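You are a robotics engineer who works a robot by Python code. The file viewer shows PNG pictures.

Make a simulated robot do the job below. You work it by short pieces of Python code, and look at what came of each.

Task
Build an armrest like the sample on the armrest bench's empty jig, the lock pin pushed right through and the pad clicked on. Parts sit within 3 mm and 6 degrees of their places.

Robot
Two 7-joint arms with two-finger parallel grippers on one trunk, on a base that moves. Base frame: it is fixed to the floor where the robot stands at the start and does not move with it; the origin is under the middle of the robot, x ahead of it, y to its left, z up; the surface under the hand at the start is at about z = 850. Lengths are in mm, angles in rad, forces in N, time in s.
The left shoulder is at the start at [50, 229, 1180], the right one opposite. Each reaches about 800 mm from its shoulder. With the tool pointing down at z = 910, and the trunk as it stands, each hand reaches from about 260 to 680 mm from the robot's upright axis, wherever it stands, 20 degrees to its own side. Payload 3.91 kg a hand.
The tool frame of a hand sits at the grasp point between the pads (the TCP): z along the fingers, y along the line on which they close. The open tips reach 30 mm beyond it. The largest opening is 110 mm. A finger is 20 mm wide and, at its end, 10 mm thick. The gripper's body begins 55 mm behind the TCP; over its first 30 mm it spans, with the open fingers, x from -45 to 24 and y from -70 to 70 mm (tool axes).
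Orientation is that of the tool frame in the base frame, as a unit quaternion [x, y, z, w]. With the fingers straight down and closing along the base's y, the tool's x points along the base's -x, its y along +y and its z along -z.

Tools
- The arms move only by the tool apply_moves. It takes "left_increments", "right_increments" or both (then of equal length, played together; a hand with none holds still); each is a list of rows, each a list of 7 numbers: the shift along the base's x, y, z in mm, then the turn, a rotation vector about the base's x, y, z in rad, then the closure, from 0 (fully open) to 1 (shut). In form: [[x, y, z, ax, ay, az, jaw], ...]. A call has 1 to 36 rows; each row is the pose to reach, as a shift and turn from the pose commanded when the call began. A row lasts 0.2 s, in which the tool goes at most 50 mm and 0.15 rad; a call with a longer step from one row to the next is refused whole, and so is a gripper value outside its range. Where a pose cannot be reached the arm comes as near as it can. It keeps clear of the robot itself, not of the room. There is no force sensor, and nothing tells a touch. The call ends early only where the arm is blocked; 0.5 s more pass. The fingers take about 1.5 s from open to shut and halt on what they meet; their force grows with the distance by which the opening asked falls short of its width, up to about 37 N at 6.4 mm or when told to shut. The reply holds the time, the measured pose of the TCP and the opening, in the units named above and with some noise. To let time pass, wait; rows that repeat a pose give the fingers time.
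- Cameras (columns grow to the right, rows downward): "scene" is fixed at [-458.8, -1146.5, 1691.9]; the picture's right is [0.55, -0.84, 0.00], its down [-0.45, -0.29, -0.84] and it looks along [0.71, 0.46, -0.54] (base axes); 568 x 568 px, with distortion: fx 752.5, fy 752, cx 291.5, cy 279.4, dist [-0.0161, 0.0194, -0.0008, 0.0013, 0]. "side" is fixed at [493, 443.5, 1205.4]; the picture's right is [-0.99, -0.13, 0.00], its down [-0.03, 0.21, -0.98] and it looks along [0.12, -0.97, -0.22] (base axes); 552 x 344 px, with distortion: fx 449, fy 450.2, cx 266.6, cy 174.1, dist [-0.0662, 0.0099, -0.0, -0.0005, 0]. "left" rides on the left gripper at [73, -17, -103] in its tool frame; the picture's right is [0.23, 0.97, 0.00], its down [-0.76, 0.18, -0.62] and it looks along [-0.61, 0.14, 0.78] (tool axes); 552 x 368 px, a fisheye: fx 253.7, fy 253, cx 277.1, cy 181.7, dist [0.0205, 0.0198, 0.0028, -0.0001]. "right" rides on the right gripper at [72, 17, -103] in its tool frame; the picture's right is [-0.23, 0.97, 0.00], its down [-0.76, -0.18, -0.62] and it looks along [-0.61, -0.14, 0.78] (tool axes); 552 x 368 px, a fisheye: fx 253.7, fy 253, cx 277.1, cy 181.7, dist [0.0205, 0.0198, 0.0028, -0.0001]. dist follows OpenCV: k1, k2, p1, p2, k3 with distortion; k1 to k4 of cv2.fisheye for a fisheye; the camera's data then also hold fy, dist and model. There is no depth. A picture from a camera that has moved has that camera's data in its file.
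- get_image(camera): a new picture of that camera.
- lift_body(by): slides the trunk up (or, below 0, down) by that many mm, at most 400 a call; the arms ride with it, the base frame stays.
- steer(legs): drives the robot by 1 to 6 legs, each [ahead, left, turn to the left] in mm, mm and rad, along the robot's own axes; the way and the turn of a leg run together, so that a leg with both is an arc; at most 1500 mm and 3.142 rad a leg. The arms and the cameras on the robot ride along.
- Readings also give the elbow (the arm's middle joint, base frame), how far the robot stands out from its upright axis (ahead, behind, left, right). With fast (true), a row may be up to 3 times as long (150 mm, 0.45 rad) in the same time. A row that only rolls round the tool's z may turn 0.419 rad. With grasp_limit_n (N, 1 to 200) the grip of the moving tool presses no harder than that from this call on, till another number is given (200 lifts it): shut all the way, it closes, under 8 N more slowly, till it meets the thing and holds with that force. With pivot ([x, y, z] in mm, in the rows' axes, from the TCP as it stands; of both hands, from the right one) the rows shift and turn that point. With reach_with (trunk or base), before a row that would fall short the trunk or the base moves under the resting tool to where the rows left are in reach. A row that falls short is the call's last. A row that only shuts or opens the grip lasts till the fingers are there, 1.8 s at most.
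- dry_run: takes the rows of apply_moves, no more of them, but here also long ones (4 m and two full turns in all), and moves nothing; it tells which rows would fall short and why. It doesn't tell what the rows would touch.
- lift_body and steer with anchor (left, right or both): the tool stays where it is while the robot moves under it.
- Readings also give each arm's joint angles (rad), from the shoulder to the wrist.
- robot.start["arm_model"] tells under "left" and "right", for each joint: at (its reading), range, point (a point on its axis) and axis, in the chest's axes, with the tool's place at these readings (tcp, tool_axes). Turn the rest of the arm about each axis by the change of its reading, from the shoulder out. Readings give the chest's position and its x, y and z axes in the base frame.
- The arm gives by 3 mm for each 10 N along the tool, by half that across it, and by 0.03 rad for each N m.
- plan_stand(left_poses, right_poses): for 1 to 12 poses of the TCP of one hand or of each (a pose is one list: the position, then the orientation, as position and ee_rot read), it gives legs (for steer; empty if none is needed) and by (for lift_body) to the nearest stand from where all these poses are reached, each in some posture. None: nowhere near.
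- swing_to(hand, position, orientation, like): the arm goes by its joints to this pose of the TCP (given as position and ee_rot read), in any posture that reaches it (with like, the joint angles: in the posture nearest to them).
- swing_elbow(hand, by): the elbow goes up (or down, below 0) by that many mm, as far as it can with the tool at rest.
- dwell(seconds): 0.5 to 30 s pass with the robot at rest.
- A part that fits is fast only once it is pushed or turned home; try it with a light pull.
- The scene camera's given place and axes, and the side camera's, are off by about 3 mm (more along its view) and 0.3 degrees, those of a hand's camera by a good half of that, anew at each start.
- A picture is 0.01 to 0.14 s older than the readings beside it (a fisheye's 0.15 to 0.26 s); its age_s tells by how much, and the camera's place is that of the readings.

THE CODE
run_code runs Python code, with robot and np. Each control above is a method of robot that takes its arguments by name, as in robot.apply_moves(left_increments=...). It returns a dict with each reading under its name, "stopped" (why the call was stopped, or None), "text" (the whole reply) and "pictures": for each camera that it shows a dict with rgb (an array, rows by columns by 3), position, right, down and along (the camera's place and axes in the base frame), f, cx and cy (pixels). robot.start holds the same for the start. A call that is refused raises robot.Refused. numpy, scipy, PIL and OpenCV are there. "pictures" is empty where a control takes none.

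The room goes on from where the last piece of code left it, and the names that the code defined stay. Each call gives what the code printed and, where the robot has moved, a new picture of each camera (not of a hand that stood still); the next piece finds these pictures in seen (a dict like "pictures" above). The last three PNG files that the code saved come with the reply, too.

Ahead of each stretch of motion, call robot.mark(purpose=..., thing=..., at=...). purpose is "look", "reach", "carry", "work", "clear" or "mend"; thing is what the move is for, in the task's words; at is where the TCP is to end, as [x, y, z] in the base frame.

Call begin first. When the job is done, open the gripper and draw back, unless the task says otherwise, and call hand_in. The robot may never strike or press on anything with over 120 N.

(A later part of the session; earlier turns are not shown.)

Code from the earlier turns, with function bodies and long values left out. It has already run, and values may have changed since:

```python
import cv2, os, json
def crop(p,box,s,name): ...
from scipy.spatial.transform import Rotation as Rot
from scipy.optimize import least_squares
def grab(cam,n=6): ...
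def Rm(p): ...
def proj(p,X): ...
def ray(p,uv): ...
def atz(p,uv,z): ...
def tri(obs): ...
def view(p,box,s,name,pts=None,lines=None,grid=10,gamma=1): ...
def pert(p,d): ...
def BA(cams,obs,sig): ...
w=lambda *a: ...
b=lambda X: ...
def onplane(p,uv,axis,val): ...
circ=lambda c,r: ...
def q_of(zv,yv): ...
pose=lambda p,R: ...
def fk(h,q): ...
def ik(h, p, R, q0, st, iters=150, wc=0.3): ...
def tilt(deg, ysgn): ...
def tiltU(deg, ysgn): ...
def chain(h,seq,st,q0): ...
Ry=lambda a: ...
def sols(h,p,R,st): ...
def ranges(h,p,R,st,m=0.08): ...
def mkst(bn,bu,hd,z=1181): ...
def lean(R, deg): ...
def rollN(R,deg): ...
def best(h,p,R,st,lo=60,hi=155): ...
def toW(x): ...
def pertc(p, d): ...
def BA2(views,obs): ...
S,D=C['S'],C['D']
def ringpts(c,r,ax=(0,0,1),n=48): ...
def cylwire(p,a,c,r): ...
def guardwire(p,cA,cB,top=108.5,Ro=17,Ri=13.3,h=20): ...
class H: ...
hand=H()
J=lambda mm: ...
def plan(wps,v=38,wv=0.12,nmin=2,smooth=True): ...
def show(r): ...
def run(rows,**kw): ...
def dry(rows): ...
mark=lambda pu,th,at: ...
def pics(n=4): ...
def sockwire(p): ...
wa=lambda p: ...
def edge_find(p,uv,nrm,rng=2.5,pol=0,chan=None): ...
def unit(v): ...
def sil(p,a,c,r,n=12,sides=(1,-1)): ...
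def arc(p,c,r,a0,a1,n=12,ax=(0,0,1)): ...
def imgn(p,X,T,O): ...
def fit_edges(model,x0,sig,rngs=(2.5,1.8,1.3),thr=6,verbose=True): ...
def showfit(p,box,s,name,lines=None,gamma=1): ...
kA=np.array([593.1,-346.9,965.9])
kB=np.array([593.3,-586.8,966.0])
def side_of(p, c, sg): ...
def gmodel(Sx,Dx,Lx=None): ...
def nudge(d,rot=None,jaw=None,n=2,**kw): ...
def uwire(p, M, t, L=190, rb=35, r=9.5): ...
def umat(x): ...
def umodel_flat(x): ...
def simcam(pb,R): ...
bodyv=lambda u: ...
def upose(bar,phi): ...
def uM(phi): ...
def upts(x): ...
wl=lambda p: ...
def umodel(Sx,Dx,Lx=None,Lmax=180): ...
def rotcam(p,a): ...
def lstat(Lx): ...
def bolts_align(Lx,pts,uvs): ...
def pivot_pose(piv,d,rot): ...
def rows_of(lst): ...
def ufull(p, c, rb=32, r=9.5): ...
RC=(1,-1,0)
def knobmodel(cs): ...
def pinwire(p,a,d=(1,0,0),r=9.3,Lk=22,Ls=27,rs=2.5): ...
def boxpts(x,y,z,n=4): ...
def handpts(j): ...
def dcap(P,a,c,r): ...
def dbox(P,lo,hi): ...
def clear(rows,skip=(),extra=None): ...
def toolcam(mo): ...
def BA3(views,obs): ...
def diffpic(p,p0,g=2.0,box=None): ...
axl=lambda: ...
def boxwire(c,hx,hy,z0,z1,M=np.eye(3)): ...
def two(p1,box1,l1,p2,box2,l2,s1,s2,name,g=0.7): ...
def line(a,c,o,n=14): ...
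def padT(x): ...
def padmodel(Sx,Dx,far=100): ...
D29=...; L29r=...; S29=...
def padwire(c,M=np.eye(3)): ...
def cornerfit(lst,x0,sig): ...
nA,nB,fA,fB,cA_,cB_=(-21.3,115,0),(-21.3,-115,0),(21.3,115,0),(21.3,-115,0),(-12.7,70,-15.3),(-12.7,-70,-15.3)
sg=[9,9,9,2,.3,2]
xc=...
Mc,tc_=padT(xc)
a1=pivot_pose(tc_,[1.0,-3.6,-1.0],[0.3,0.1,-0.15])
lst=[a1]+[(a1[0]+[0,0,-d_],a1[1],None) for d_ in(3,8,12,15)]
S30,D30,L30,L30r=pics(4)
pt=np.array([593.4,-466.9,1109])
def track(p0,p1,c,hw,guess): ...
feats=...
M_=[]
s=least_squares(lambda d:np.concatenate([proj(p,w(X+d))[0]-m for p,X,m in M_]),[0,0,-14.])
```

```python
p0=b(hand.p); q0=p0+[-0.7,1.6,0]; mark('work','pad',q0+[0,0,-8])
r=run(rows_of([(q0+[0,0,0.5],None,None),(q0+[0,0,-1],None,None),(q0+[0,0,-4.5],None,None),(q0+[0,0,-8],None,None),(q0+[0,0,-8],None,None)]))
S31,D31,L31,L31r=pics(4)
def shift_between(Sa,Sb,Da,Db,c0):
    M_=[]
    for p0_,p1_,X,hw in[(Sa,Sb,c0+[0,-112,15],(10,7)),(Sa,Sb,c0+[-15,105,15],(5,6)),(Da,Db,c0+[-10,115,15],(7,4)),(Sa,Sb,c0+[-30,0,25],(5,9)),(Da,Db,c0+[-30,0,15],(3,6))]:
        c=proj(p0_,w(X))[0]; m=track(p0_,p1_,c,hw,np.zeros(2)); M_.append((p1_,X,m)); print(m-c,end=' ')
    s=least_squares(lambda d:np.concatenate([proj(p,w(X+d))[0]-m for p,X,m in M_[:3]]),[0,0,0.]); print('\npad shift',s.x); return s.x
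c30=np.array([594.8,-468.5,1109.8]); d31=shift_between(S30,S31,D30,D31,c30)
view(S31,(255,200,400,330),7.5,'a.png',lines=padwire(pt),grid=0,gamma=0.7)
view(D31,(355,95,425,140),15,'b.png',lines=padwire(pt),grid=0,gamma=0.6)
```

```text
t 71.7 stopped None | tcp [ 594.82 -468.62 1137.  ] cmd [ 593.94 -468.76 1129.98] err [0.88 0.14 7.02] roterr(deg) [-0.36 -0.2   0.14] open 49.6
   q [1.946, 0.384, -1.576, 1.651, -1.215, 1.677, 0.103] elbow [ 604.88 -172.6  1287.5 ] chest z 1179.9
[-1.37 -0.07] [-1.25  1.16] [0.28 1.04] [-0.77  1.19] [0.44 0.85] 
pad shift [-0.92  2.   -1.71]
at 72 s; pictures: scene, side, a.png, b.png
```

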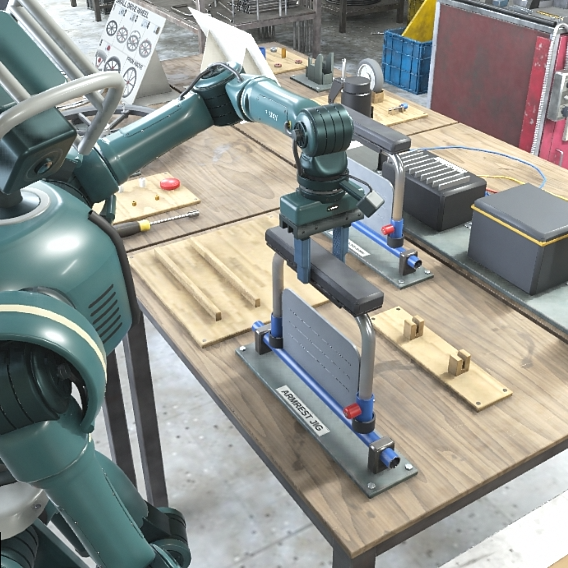

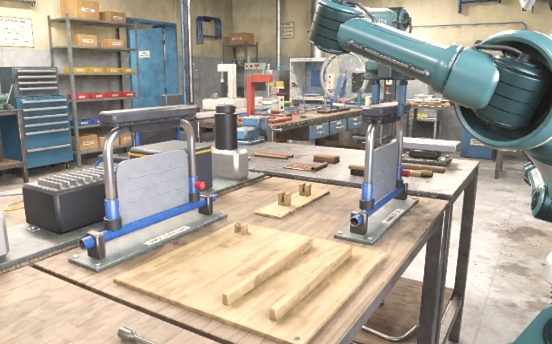

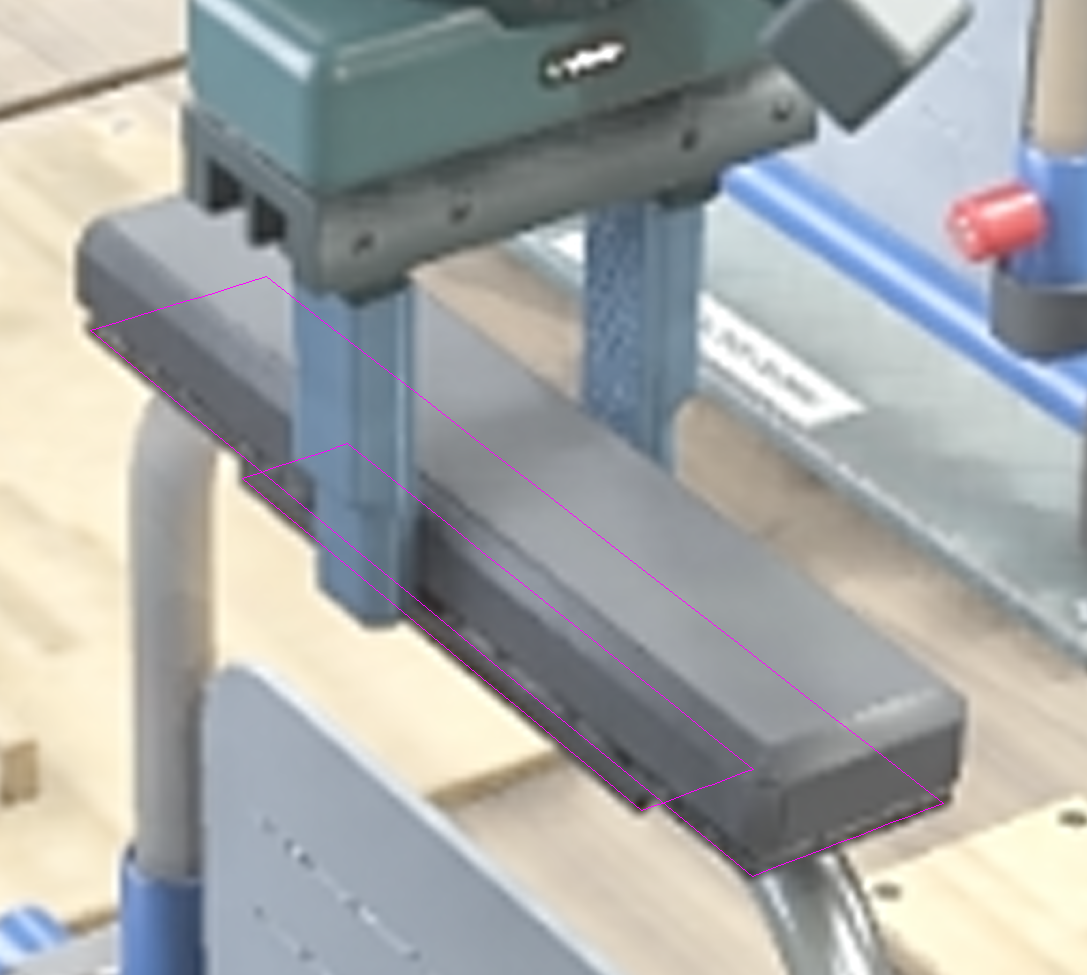

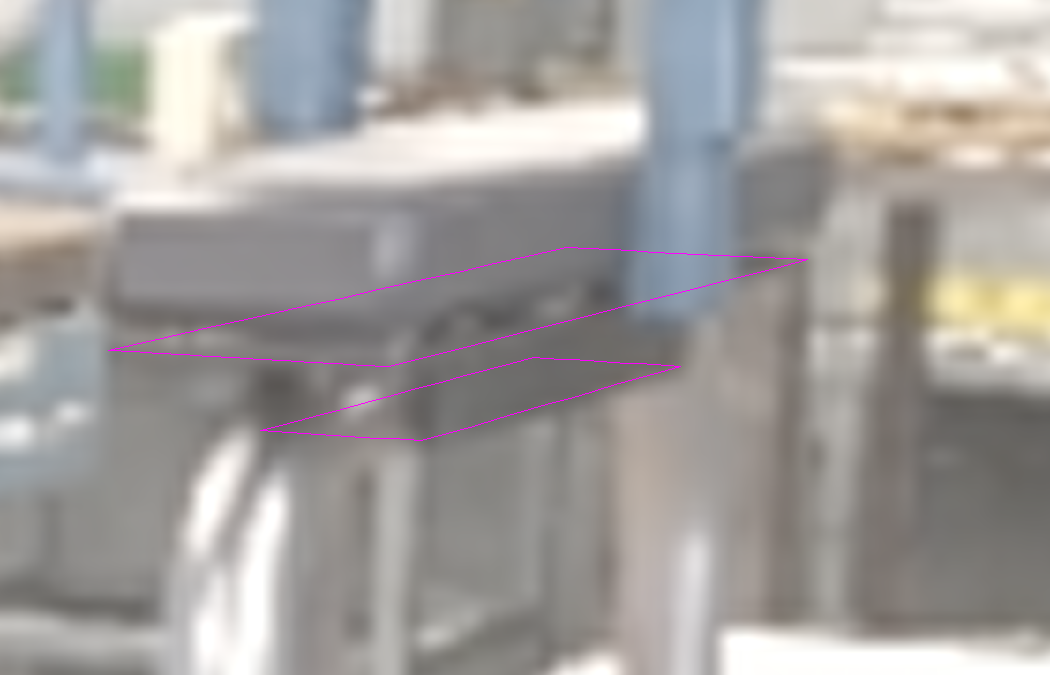

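```python
p0=b(hand.p); mark('work','pad',p0+[0,0,11])
r=run(rows_of([(p0+[0,0,5],None,None),(p0+[0,0,8.5],None,None),(p0+[0,0,11],None,None),(p0+[0,0,11],None,None)]))
S32,D32,L32,L32r=pics(4)
d32=shift_between(S31,S32,D31,D32,c30+d31)
view(D32,(355,95,425,140),15,'b.png',lines=padwire(pt),grid=0,gamma=0.6)
```

```text
t 72.7 stopped None | tcp [ 593.65 -471.8  1138.5 ] cmd [ 593.94 -468.76 1140.98] err [-0.3  -3.04 -2.48] roterr(deg) [ 0.31 -0.22  0.2 ] open 49.6
   q [1.951, 0.375, -1.576, 1.639, -1.208, 1.689, 0.103] elbow [ 601.26 -174.05 1289.5 ] chest z 1180.8
[0.88 0.05] [ 0.61 -0.92] [ 0.12 -1.08] [ 0.93 -0.21] [ 0.09 -0.66] 
pad shift [-0.01 -1.95  1.83]
at 73 s; pictures: scene, side, b.png
```

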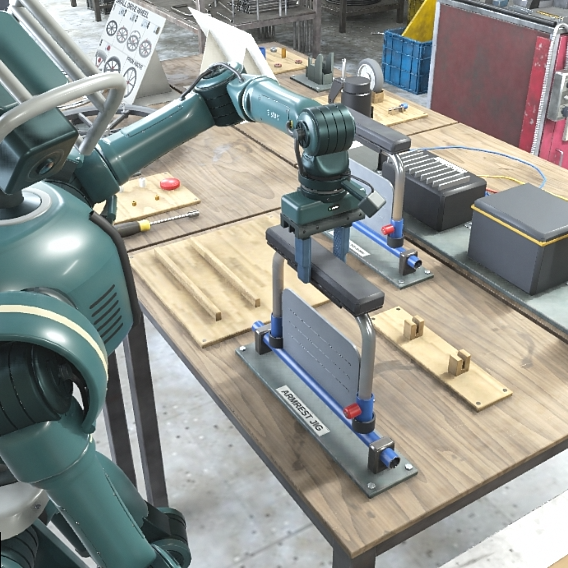

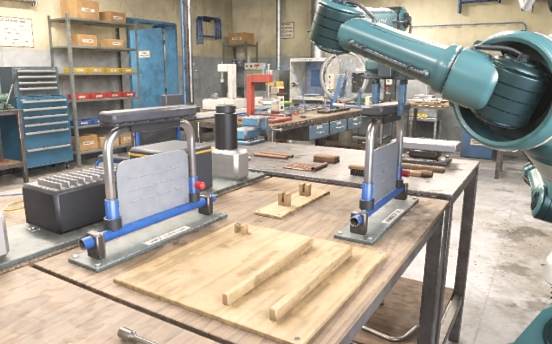

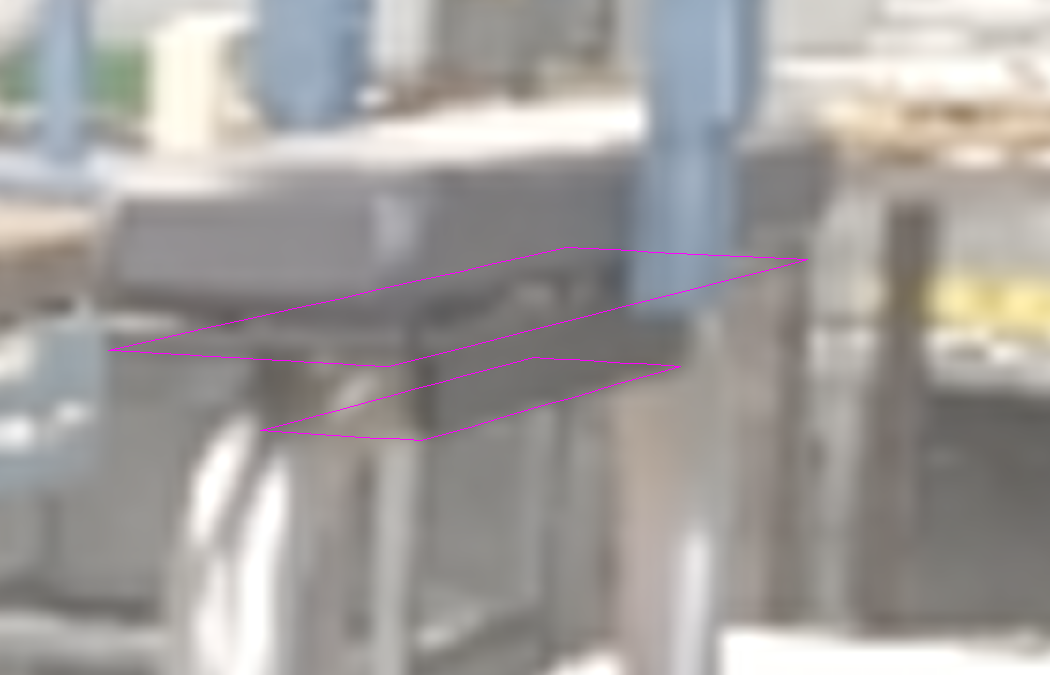

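```python
for nm,X,hw in[('bend B',(593.3,-583,1075),(8,8)),('bend A',(593.3,-348,1078),(6,6)),('leg B',(593.3,-587,1050),(9,5)),('pin knob',(570,-587,947),(8,7))]:
    c=proj(S31,w(X))[0]; print(nm,'31->32',track(S31,S32,c,hw,np.zeros(2))-c,' 29->31',track(S29,S31,c,hw,np.zeros(2))-c,' 29->30',track(S29,S30,c,hw,np.zeros(2))-c)
rot=Rot.from_rotvec([np.radians(0.67),0,0]); pv=np.array([593.3,-586.8,947])
for nm,X in[('bend B',(593.3,-583,1075)),('bend A',(593.3,-348,1078)),('leg B',(593.3,-587,1050))]:
    print('if rocked',nm,proj(S31,w(rot.apply(np.array(X)-pv)+pv))[0]-proj(S31,w(X))[0])
two(diffpic(S32,S31,2.5,(255,200,400,430)),(255,215,400,430),None,diffpic(S31,S29,2.5,(255,200,400,430)),(255,300,400,430),None,3.6,3.6,'a.png',g=1)
```

```text
bend B 31->32 [ 0.26 -0.59]  29->31 [-0.1   0.87]  29->30 [0.6  0.48]
bend A 31->32 [ 0.23 -0.95]  29->31 [-0.9   6.65]  29->30 [-0.03  5.46]
leg B 31->32 [0.12 0.15]  29->31 [-0.15 -0.18]  29->30 [0.17 0.22]
pin knob 31->32 [-0.01  0.02]  29->31 [0.11 0.43]  29->30 [0.1  0.43]
if rocked bend B [0.67 0.53]
if rocked bend A [ 0.48 -1.09]
if rocked leg B [0.53 0.46]
at 73 s; pictures: a.png
```

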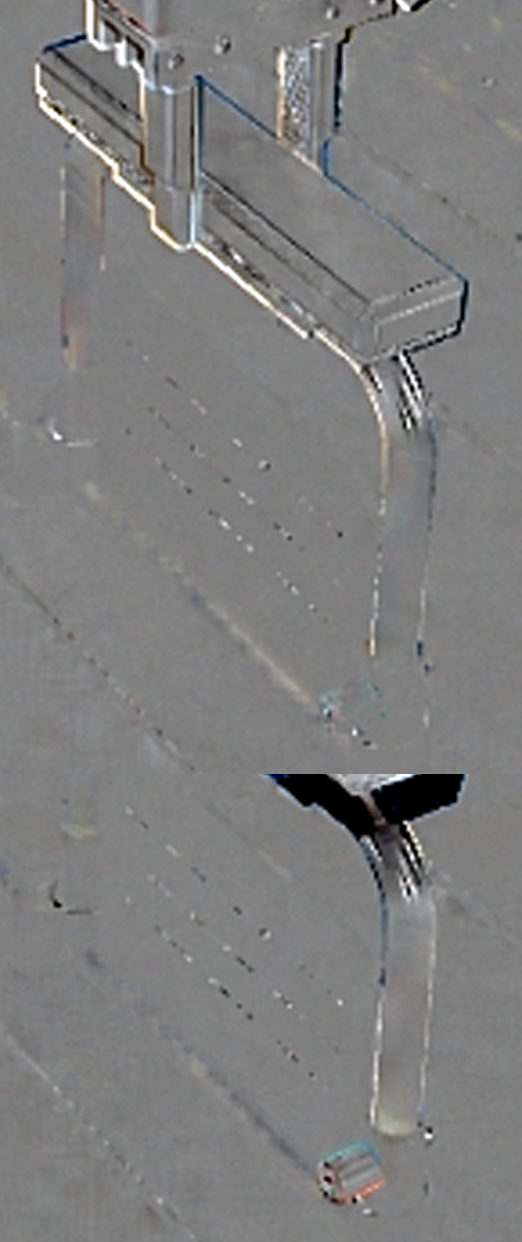

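```python
p0=b(hand.p); mark('work','pad',p0+[0,0,3.5])
r=run(rows_of([(p0+[0,0,2],None,None),(p0+[0,0,3.5],None,None),(p0+[0,0,3.5],None,None)]))
S33,D33,L33,L33r=pics(4)
d33=shift_between(S32,S33,D32,D33,c30+d31+d32)
for nm,X,hw in[('bend B',(593.3,-583,1075),(8,8)),('bend A',(593.3,-348,1078),(6,6)),('pin knob',(570,-587,947),(8,7))]:
    c=proj(S31,w(X))[0]; print(nm,'32->33',track(S32,S33,c,hw,np.zeros(2))-c)
view(D33,(355,95,425,140),15,'b.png',lines=padwire(pt),grid=0,gamma=0.6)
```

```text
t 73.3 stopped None | tcp [ 594.07 -471.28 1141.  ] cmd [ 593.94 -468.76 1144.48] err [ 0.12 -2.52 -3.48] roterr(deg) [ 0.4  -0.28  0.2 ] open 49.6
   q [1.955, 0.374, -1.574, 1.639, -1.206, 1.693, 0.103] elbow [ 602.7  -176.47 1291.4 ] chest z 1180.8
[ 0.21 -0.91] [ 0.12 -1.01] [ 0.53 -1.02] [ 0.03 -1.11] [ 0.1 -0.8] 
pad shift [-0.55 -1.1   2.32]
bend B 32->33 [ 0.01 -0.86]
bend A 32->33 [-0.03 -1.24]
pin knob 32->33 [ 0.21 -1.27]
at 73 s; pictures: scene, side, b.png
```

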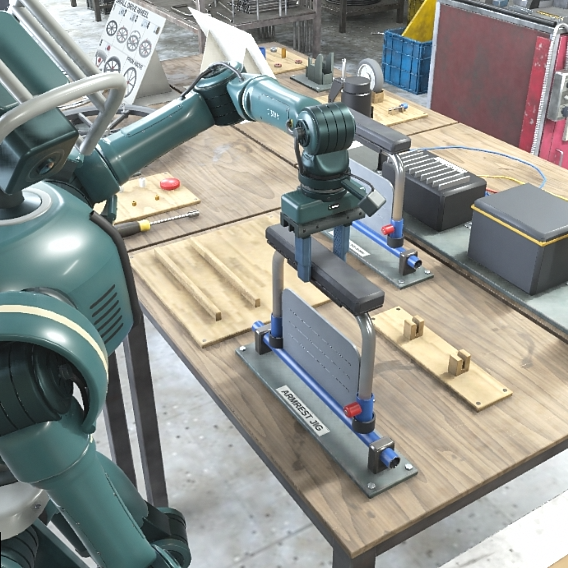

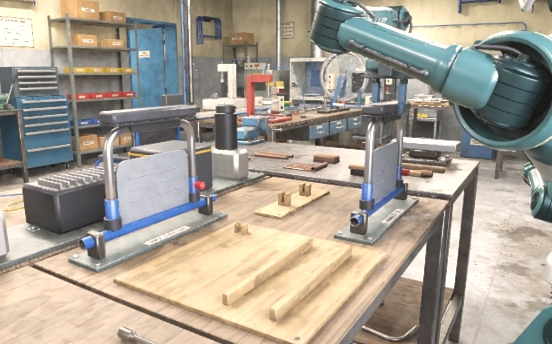

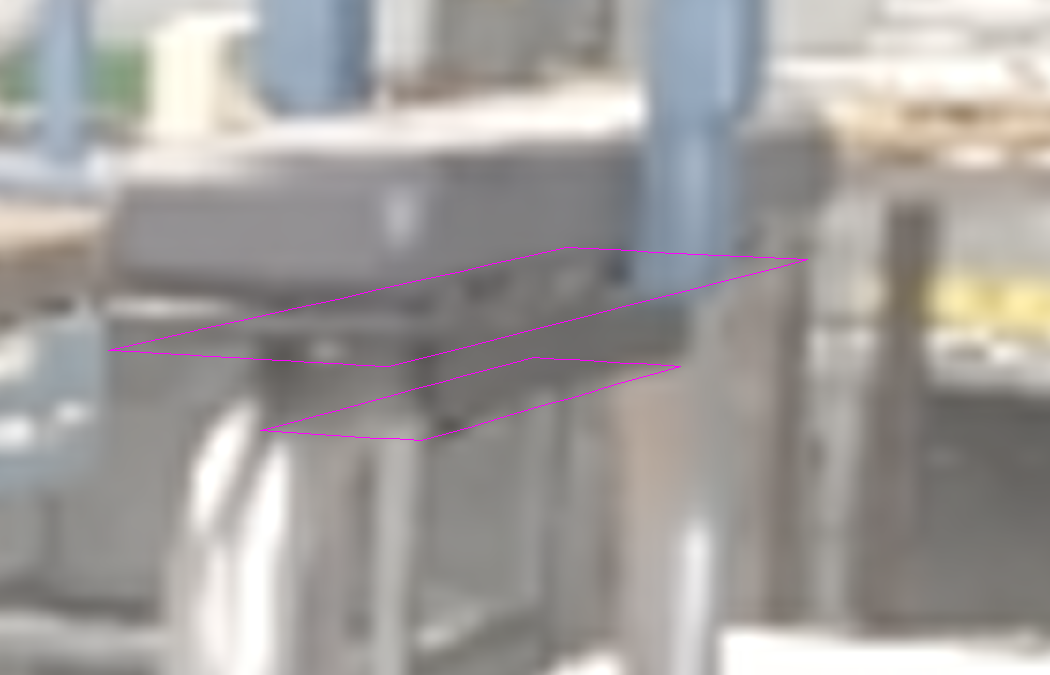

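```python
p0=b(hand.p); q1=np.array([593.8,-468.6,1132.]); mark('work','pad',q1)
r=run(rows_of([(q1+[0,0,7.5],None,None),(q1+[0,0,3],None,None),(q1,None,None),(q1,None,None)]))
S34,D34,L34,L34r=pics(4)
d34=shift_between(S31,S34,D31,D34,c30+d31)
for nm,X,hw in[('bend B',(593.3,-583,1075),(8,8)),('bend A',(593.3,-348,1078),(6,6)),('pin knob',(570,-587,947),(8,7))]:
    c=proj(S31,w(X))[0]; print(nm,'31->34',track(S31,S34,c,hw,np.zeros(2))-c)
view(S34,(255,200,400,440),4.6,'a.png',lines=padwire(pt),grid=0,gamma=0.8)
```

```text
t 74.2 stopped None | tcp [ 593.92 -468.59 1138.6 ] cmd [ 593.8 -468.6 1132. ] err [0.12 0.01 6.6 ] roterr(deg) [-0.2  -0.16  0.04] open 49.6
   q [1.943, 0.386, -1.573, 1.648, -1.215, 1.681, 0.101] elbow [ 604.93 -171.03 1286.2 ] chest z 1180.7
[-0.33 -0.12] [0.65 0.23] [-0.13  0.  ] [ 0.04 -0.19] [-0.24 -0.03] 
pad shift [ 0.35  0.21 -0.26]
bend B 31->34 [-0.02 -0.22]
bend A 31->34 [ 0.07 -0.28]
pin knob 31->34 [-0.18 -0.26]
at 74 s; pictures: scene, left, side, a.png
```

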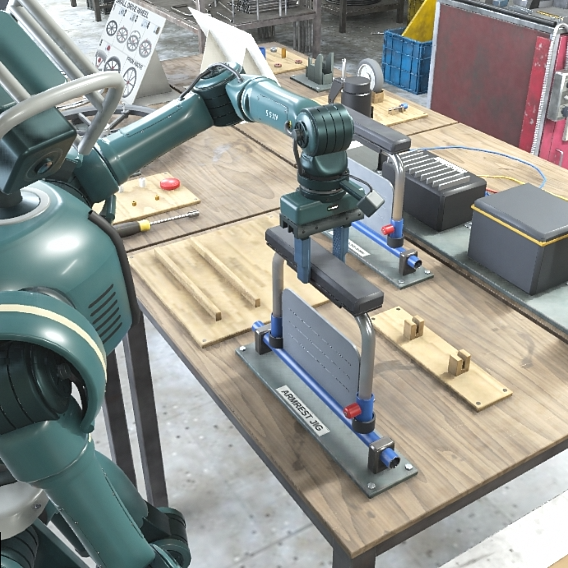

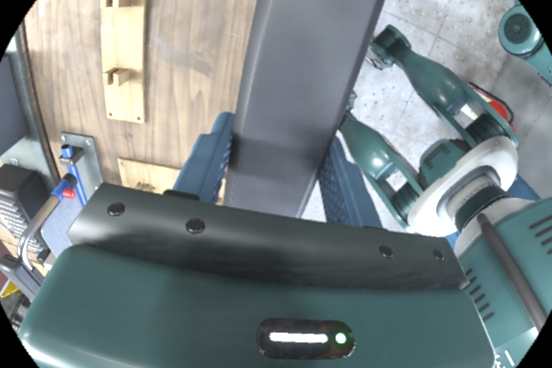

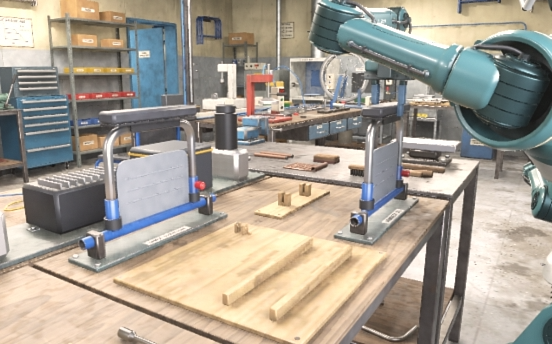

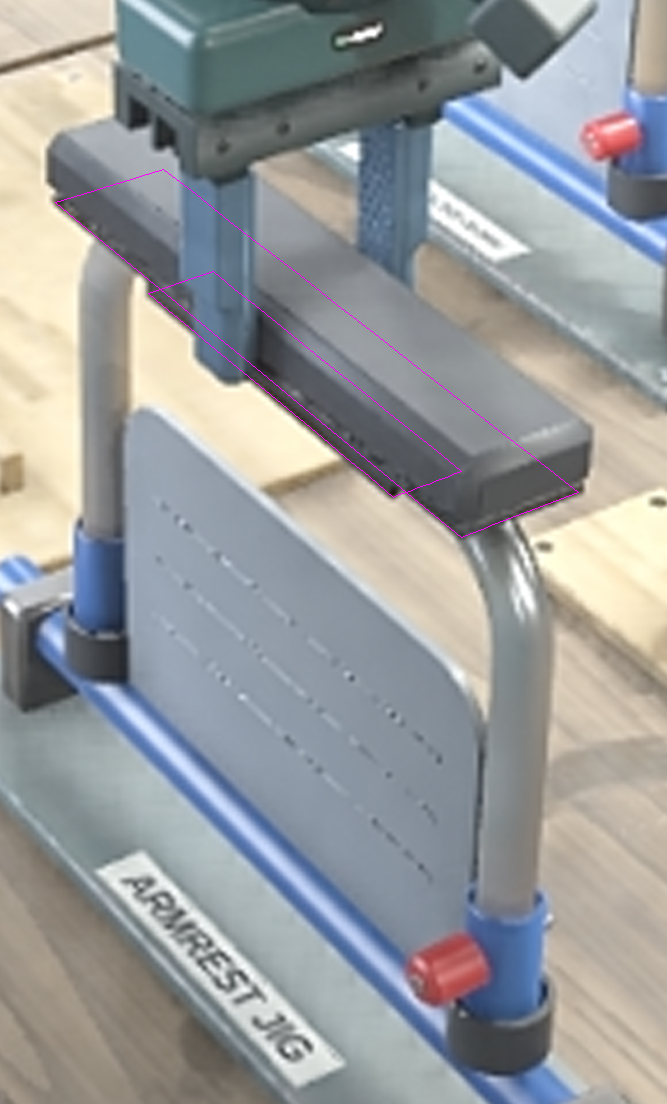

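```python
q1=b(hand.p); endp=np.array([560,-400,1265.]); mark('clear','pad',endp)
rows=rows_of([(q1+[0,0,4.5],None,J(56)),(q1+[0,0,4.5],None,J(72)),(q1+[0,0,25],None,J(80)),(q1+[0,0,58],None,J(92)),((585,-450,1225),None,J(104)),((568,-416,1253),None,0.0),(endp,None,0.0)])
d=robot.dry_run(left_increments=rows.tolist()); print(d['text'])
r=run(rows); show(robot.dwell(seconds=0.5))
S35,D35,L35,L35r=pics(5)
xg=fit_edges(gmodel(S35,D35),[593.2,-466.8,927.3,0,0,16.85,20.6],[5,5,5,3,3,.1,.1])
print('pad shift since seated',shift_between(S34,S35,D34,D35,c30+d31))
km=lambda cs:(lambda x:[(p,E,-1,RC) for p in cs for E in(sil(p,x[:3]+[5,0,0],x[:3]+[15,0,0],8.8,8),arc(p,x[:3],7.8,130,230,8,ax=(1,0,0)))])
k1=fit_edges(km([S35,D35]),[563,-586.8,947],[3,.5,3],rngs=(2,1.5,1.2)); k0=fit_edges(km([S,D]),[941.5,-188.3,946.5],[3,.5,3],rngs=(2,1.5,1.2))
print('knob rear from socket axis: built',kB[0]-k1[0],'sample',972.2-k0[0])
view(S35,(250,205,410,460),4.4,'a.png',lines=padwire(pt),grid=0,gamma=0.9)
view(D35,(335,90,435,245),7,'b.png',grid=0,gamma=0.8)
```

```text
every row is in reach
t 76.3 stopped None | tcp [ 559.87 -399.18 1266.8 ] cmd [ 560. -400. 1265.] err [-0.13  0.82  1.8 ] roterr(deg) [ 0.11 -0.09  0.2 ] open 110.1
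   q [2.279, 0.51, -1.56, 1.658, -0.904, 1.855, 0.068] elbow [ 562.23 -116.3  1362.9 ] chest z 1181.4
t 76.8 stopped None | tcp [ 558.15 -399.75 1266.7 ] cmd [ 560. -400. 1265.] err [-1.85  0.25  1.7 ] roterr(deg) [ 0.27 -0.06  0.2 ] open 110.1
   q [2.278, 0.51, -1.56, 1.66, -0.904, 1.855, 0.07] elbow [ 562.36 -113.48 1360.4 ] chest z 1181.4
x [ 593.17 -467.09  926.92   -0.35    0.21   16.69   20.6 ] sd [0.13 0.21 0.23 0.14 0.19 0.1  0.1 ] 
 res [(-0.05, 6), (0.06, 7), (-0.02, 7), (-0.38, 4), (-0.25, 3), (-0.05, 11), (-0.07, 6), (-0.02, 7), (-0.12, 7), (0.04, 5), (0.09, 10), (0.24, 5)]
[-0.16  0.01] [-0.31  0.18] [ 0.2 -0. ] [0.03 0.05] [1.43 1.94] 
pad shift [-0.43 -0.05  0.03]
pad shift since seated [-0.43 -0.05  0.03]
x [ 562.14 -585.53  945.36] sd [0.28 0.28 0.3 ] 
 res [(0.02, 16), (0.28, 8), (-0.55, 16), (-0.38, 8)]
x [ 938.77 -187.25  947.46] sd [0.31 0.24 0.15] 
 res [(-0.04, 16), (-0.22, 8), (-0.0, 16), (0.31, 8)]
knob rear from socket axis: built 31.161733236474333 sample 33.426142249042755
at 77 s; pictures: scene, left, side, a.png, b.png
```

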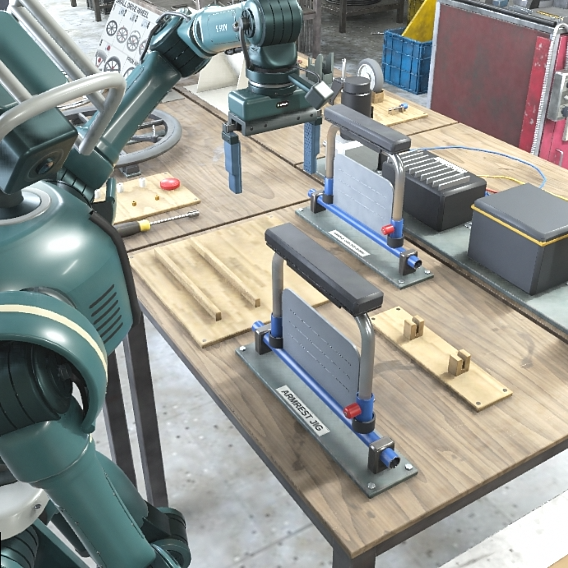

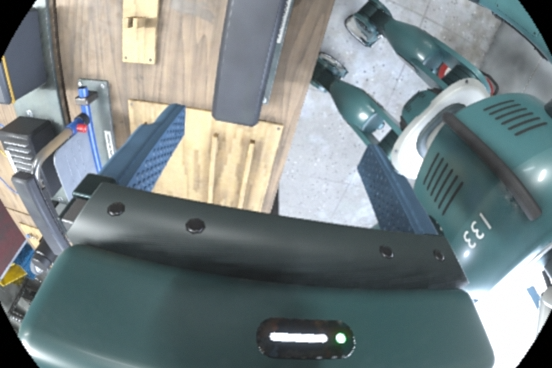

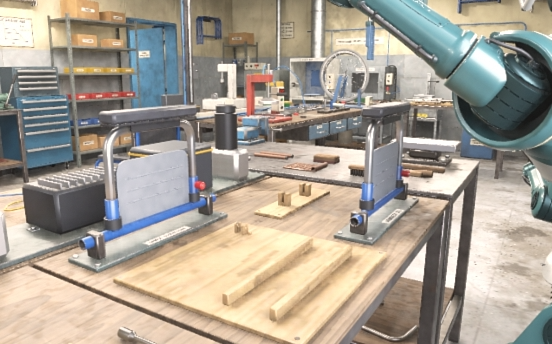

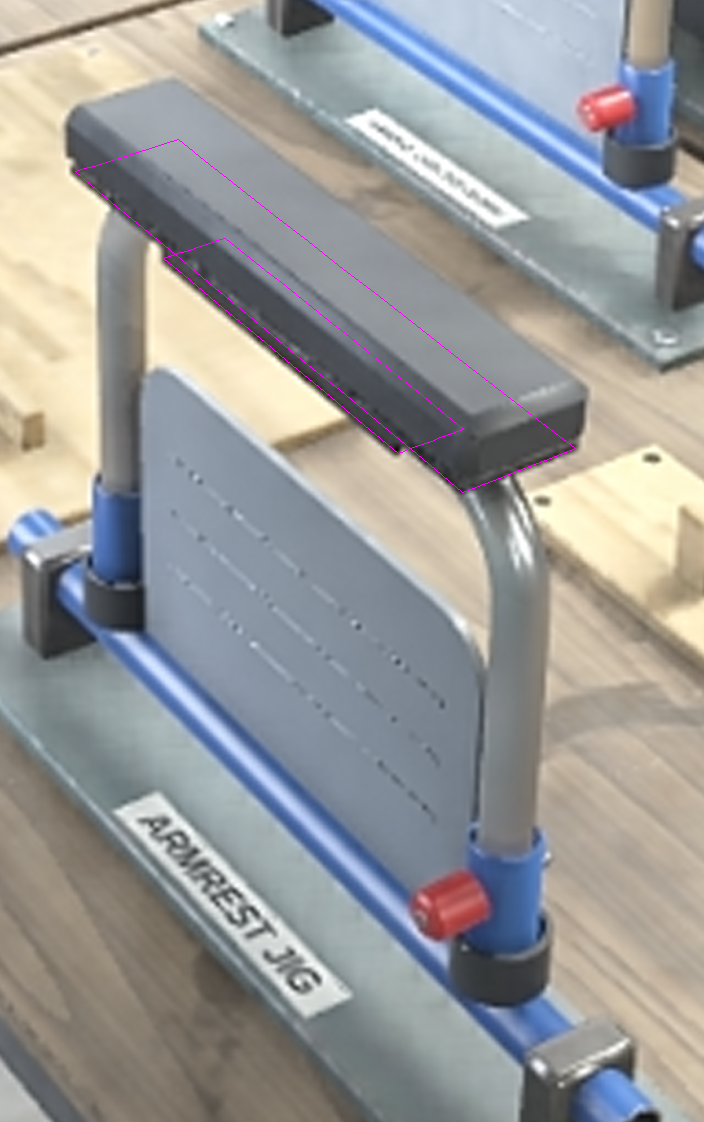

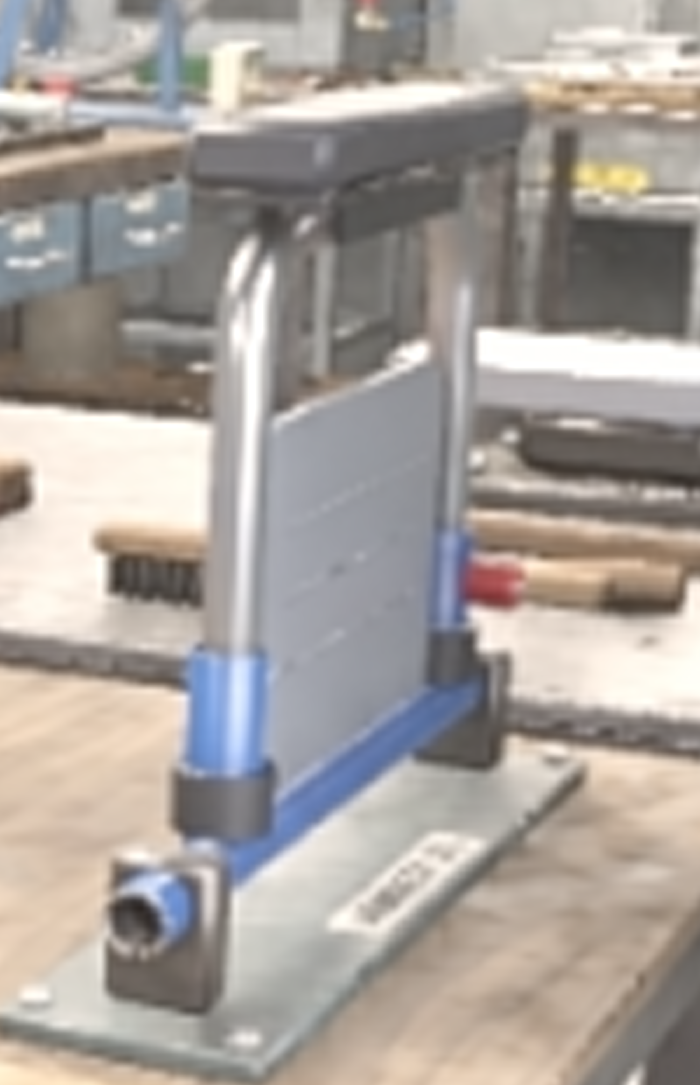

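```python
pl=lambda p,c: pinwire(p,np.array(c)-[31.5,0,0],r=8.7,Lk=20,Ls=30.5,rs=2.7)
two(S35,(338,388,384,424),pl(S35,(593.3,-586.8,947)),S,(372,212,412,242),pl(S,(972.2,-188.3,947)),17,17,'a.png',g=0.9)
two(D35,(388,160,418,184),pl(D35,(593.3,-586.8,947)),D,(184,173,214,197),pl(D,(972.2,-188.3,947)),22,22,'b.png',g=0.9)
```

```text
at 77 s; pictures: a.png, b.png
```

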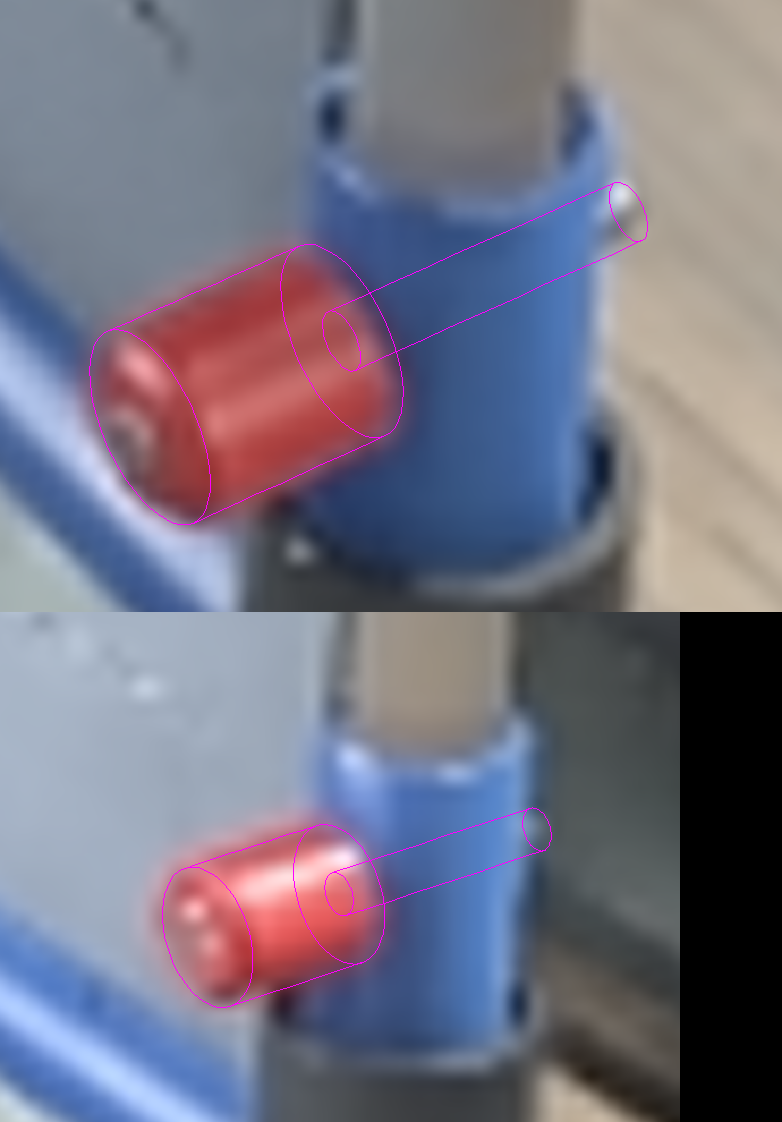

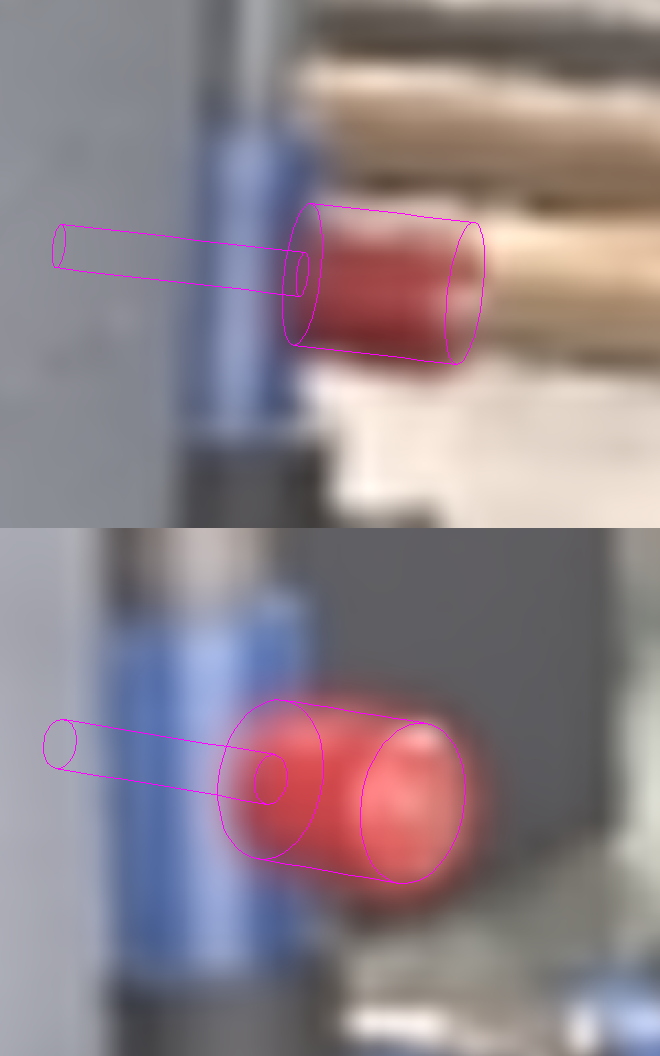

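Request:
hand_in()

```text
Handed in.
```

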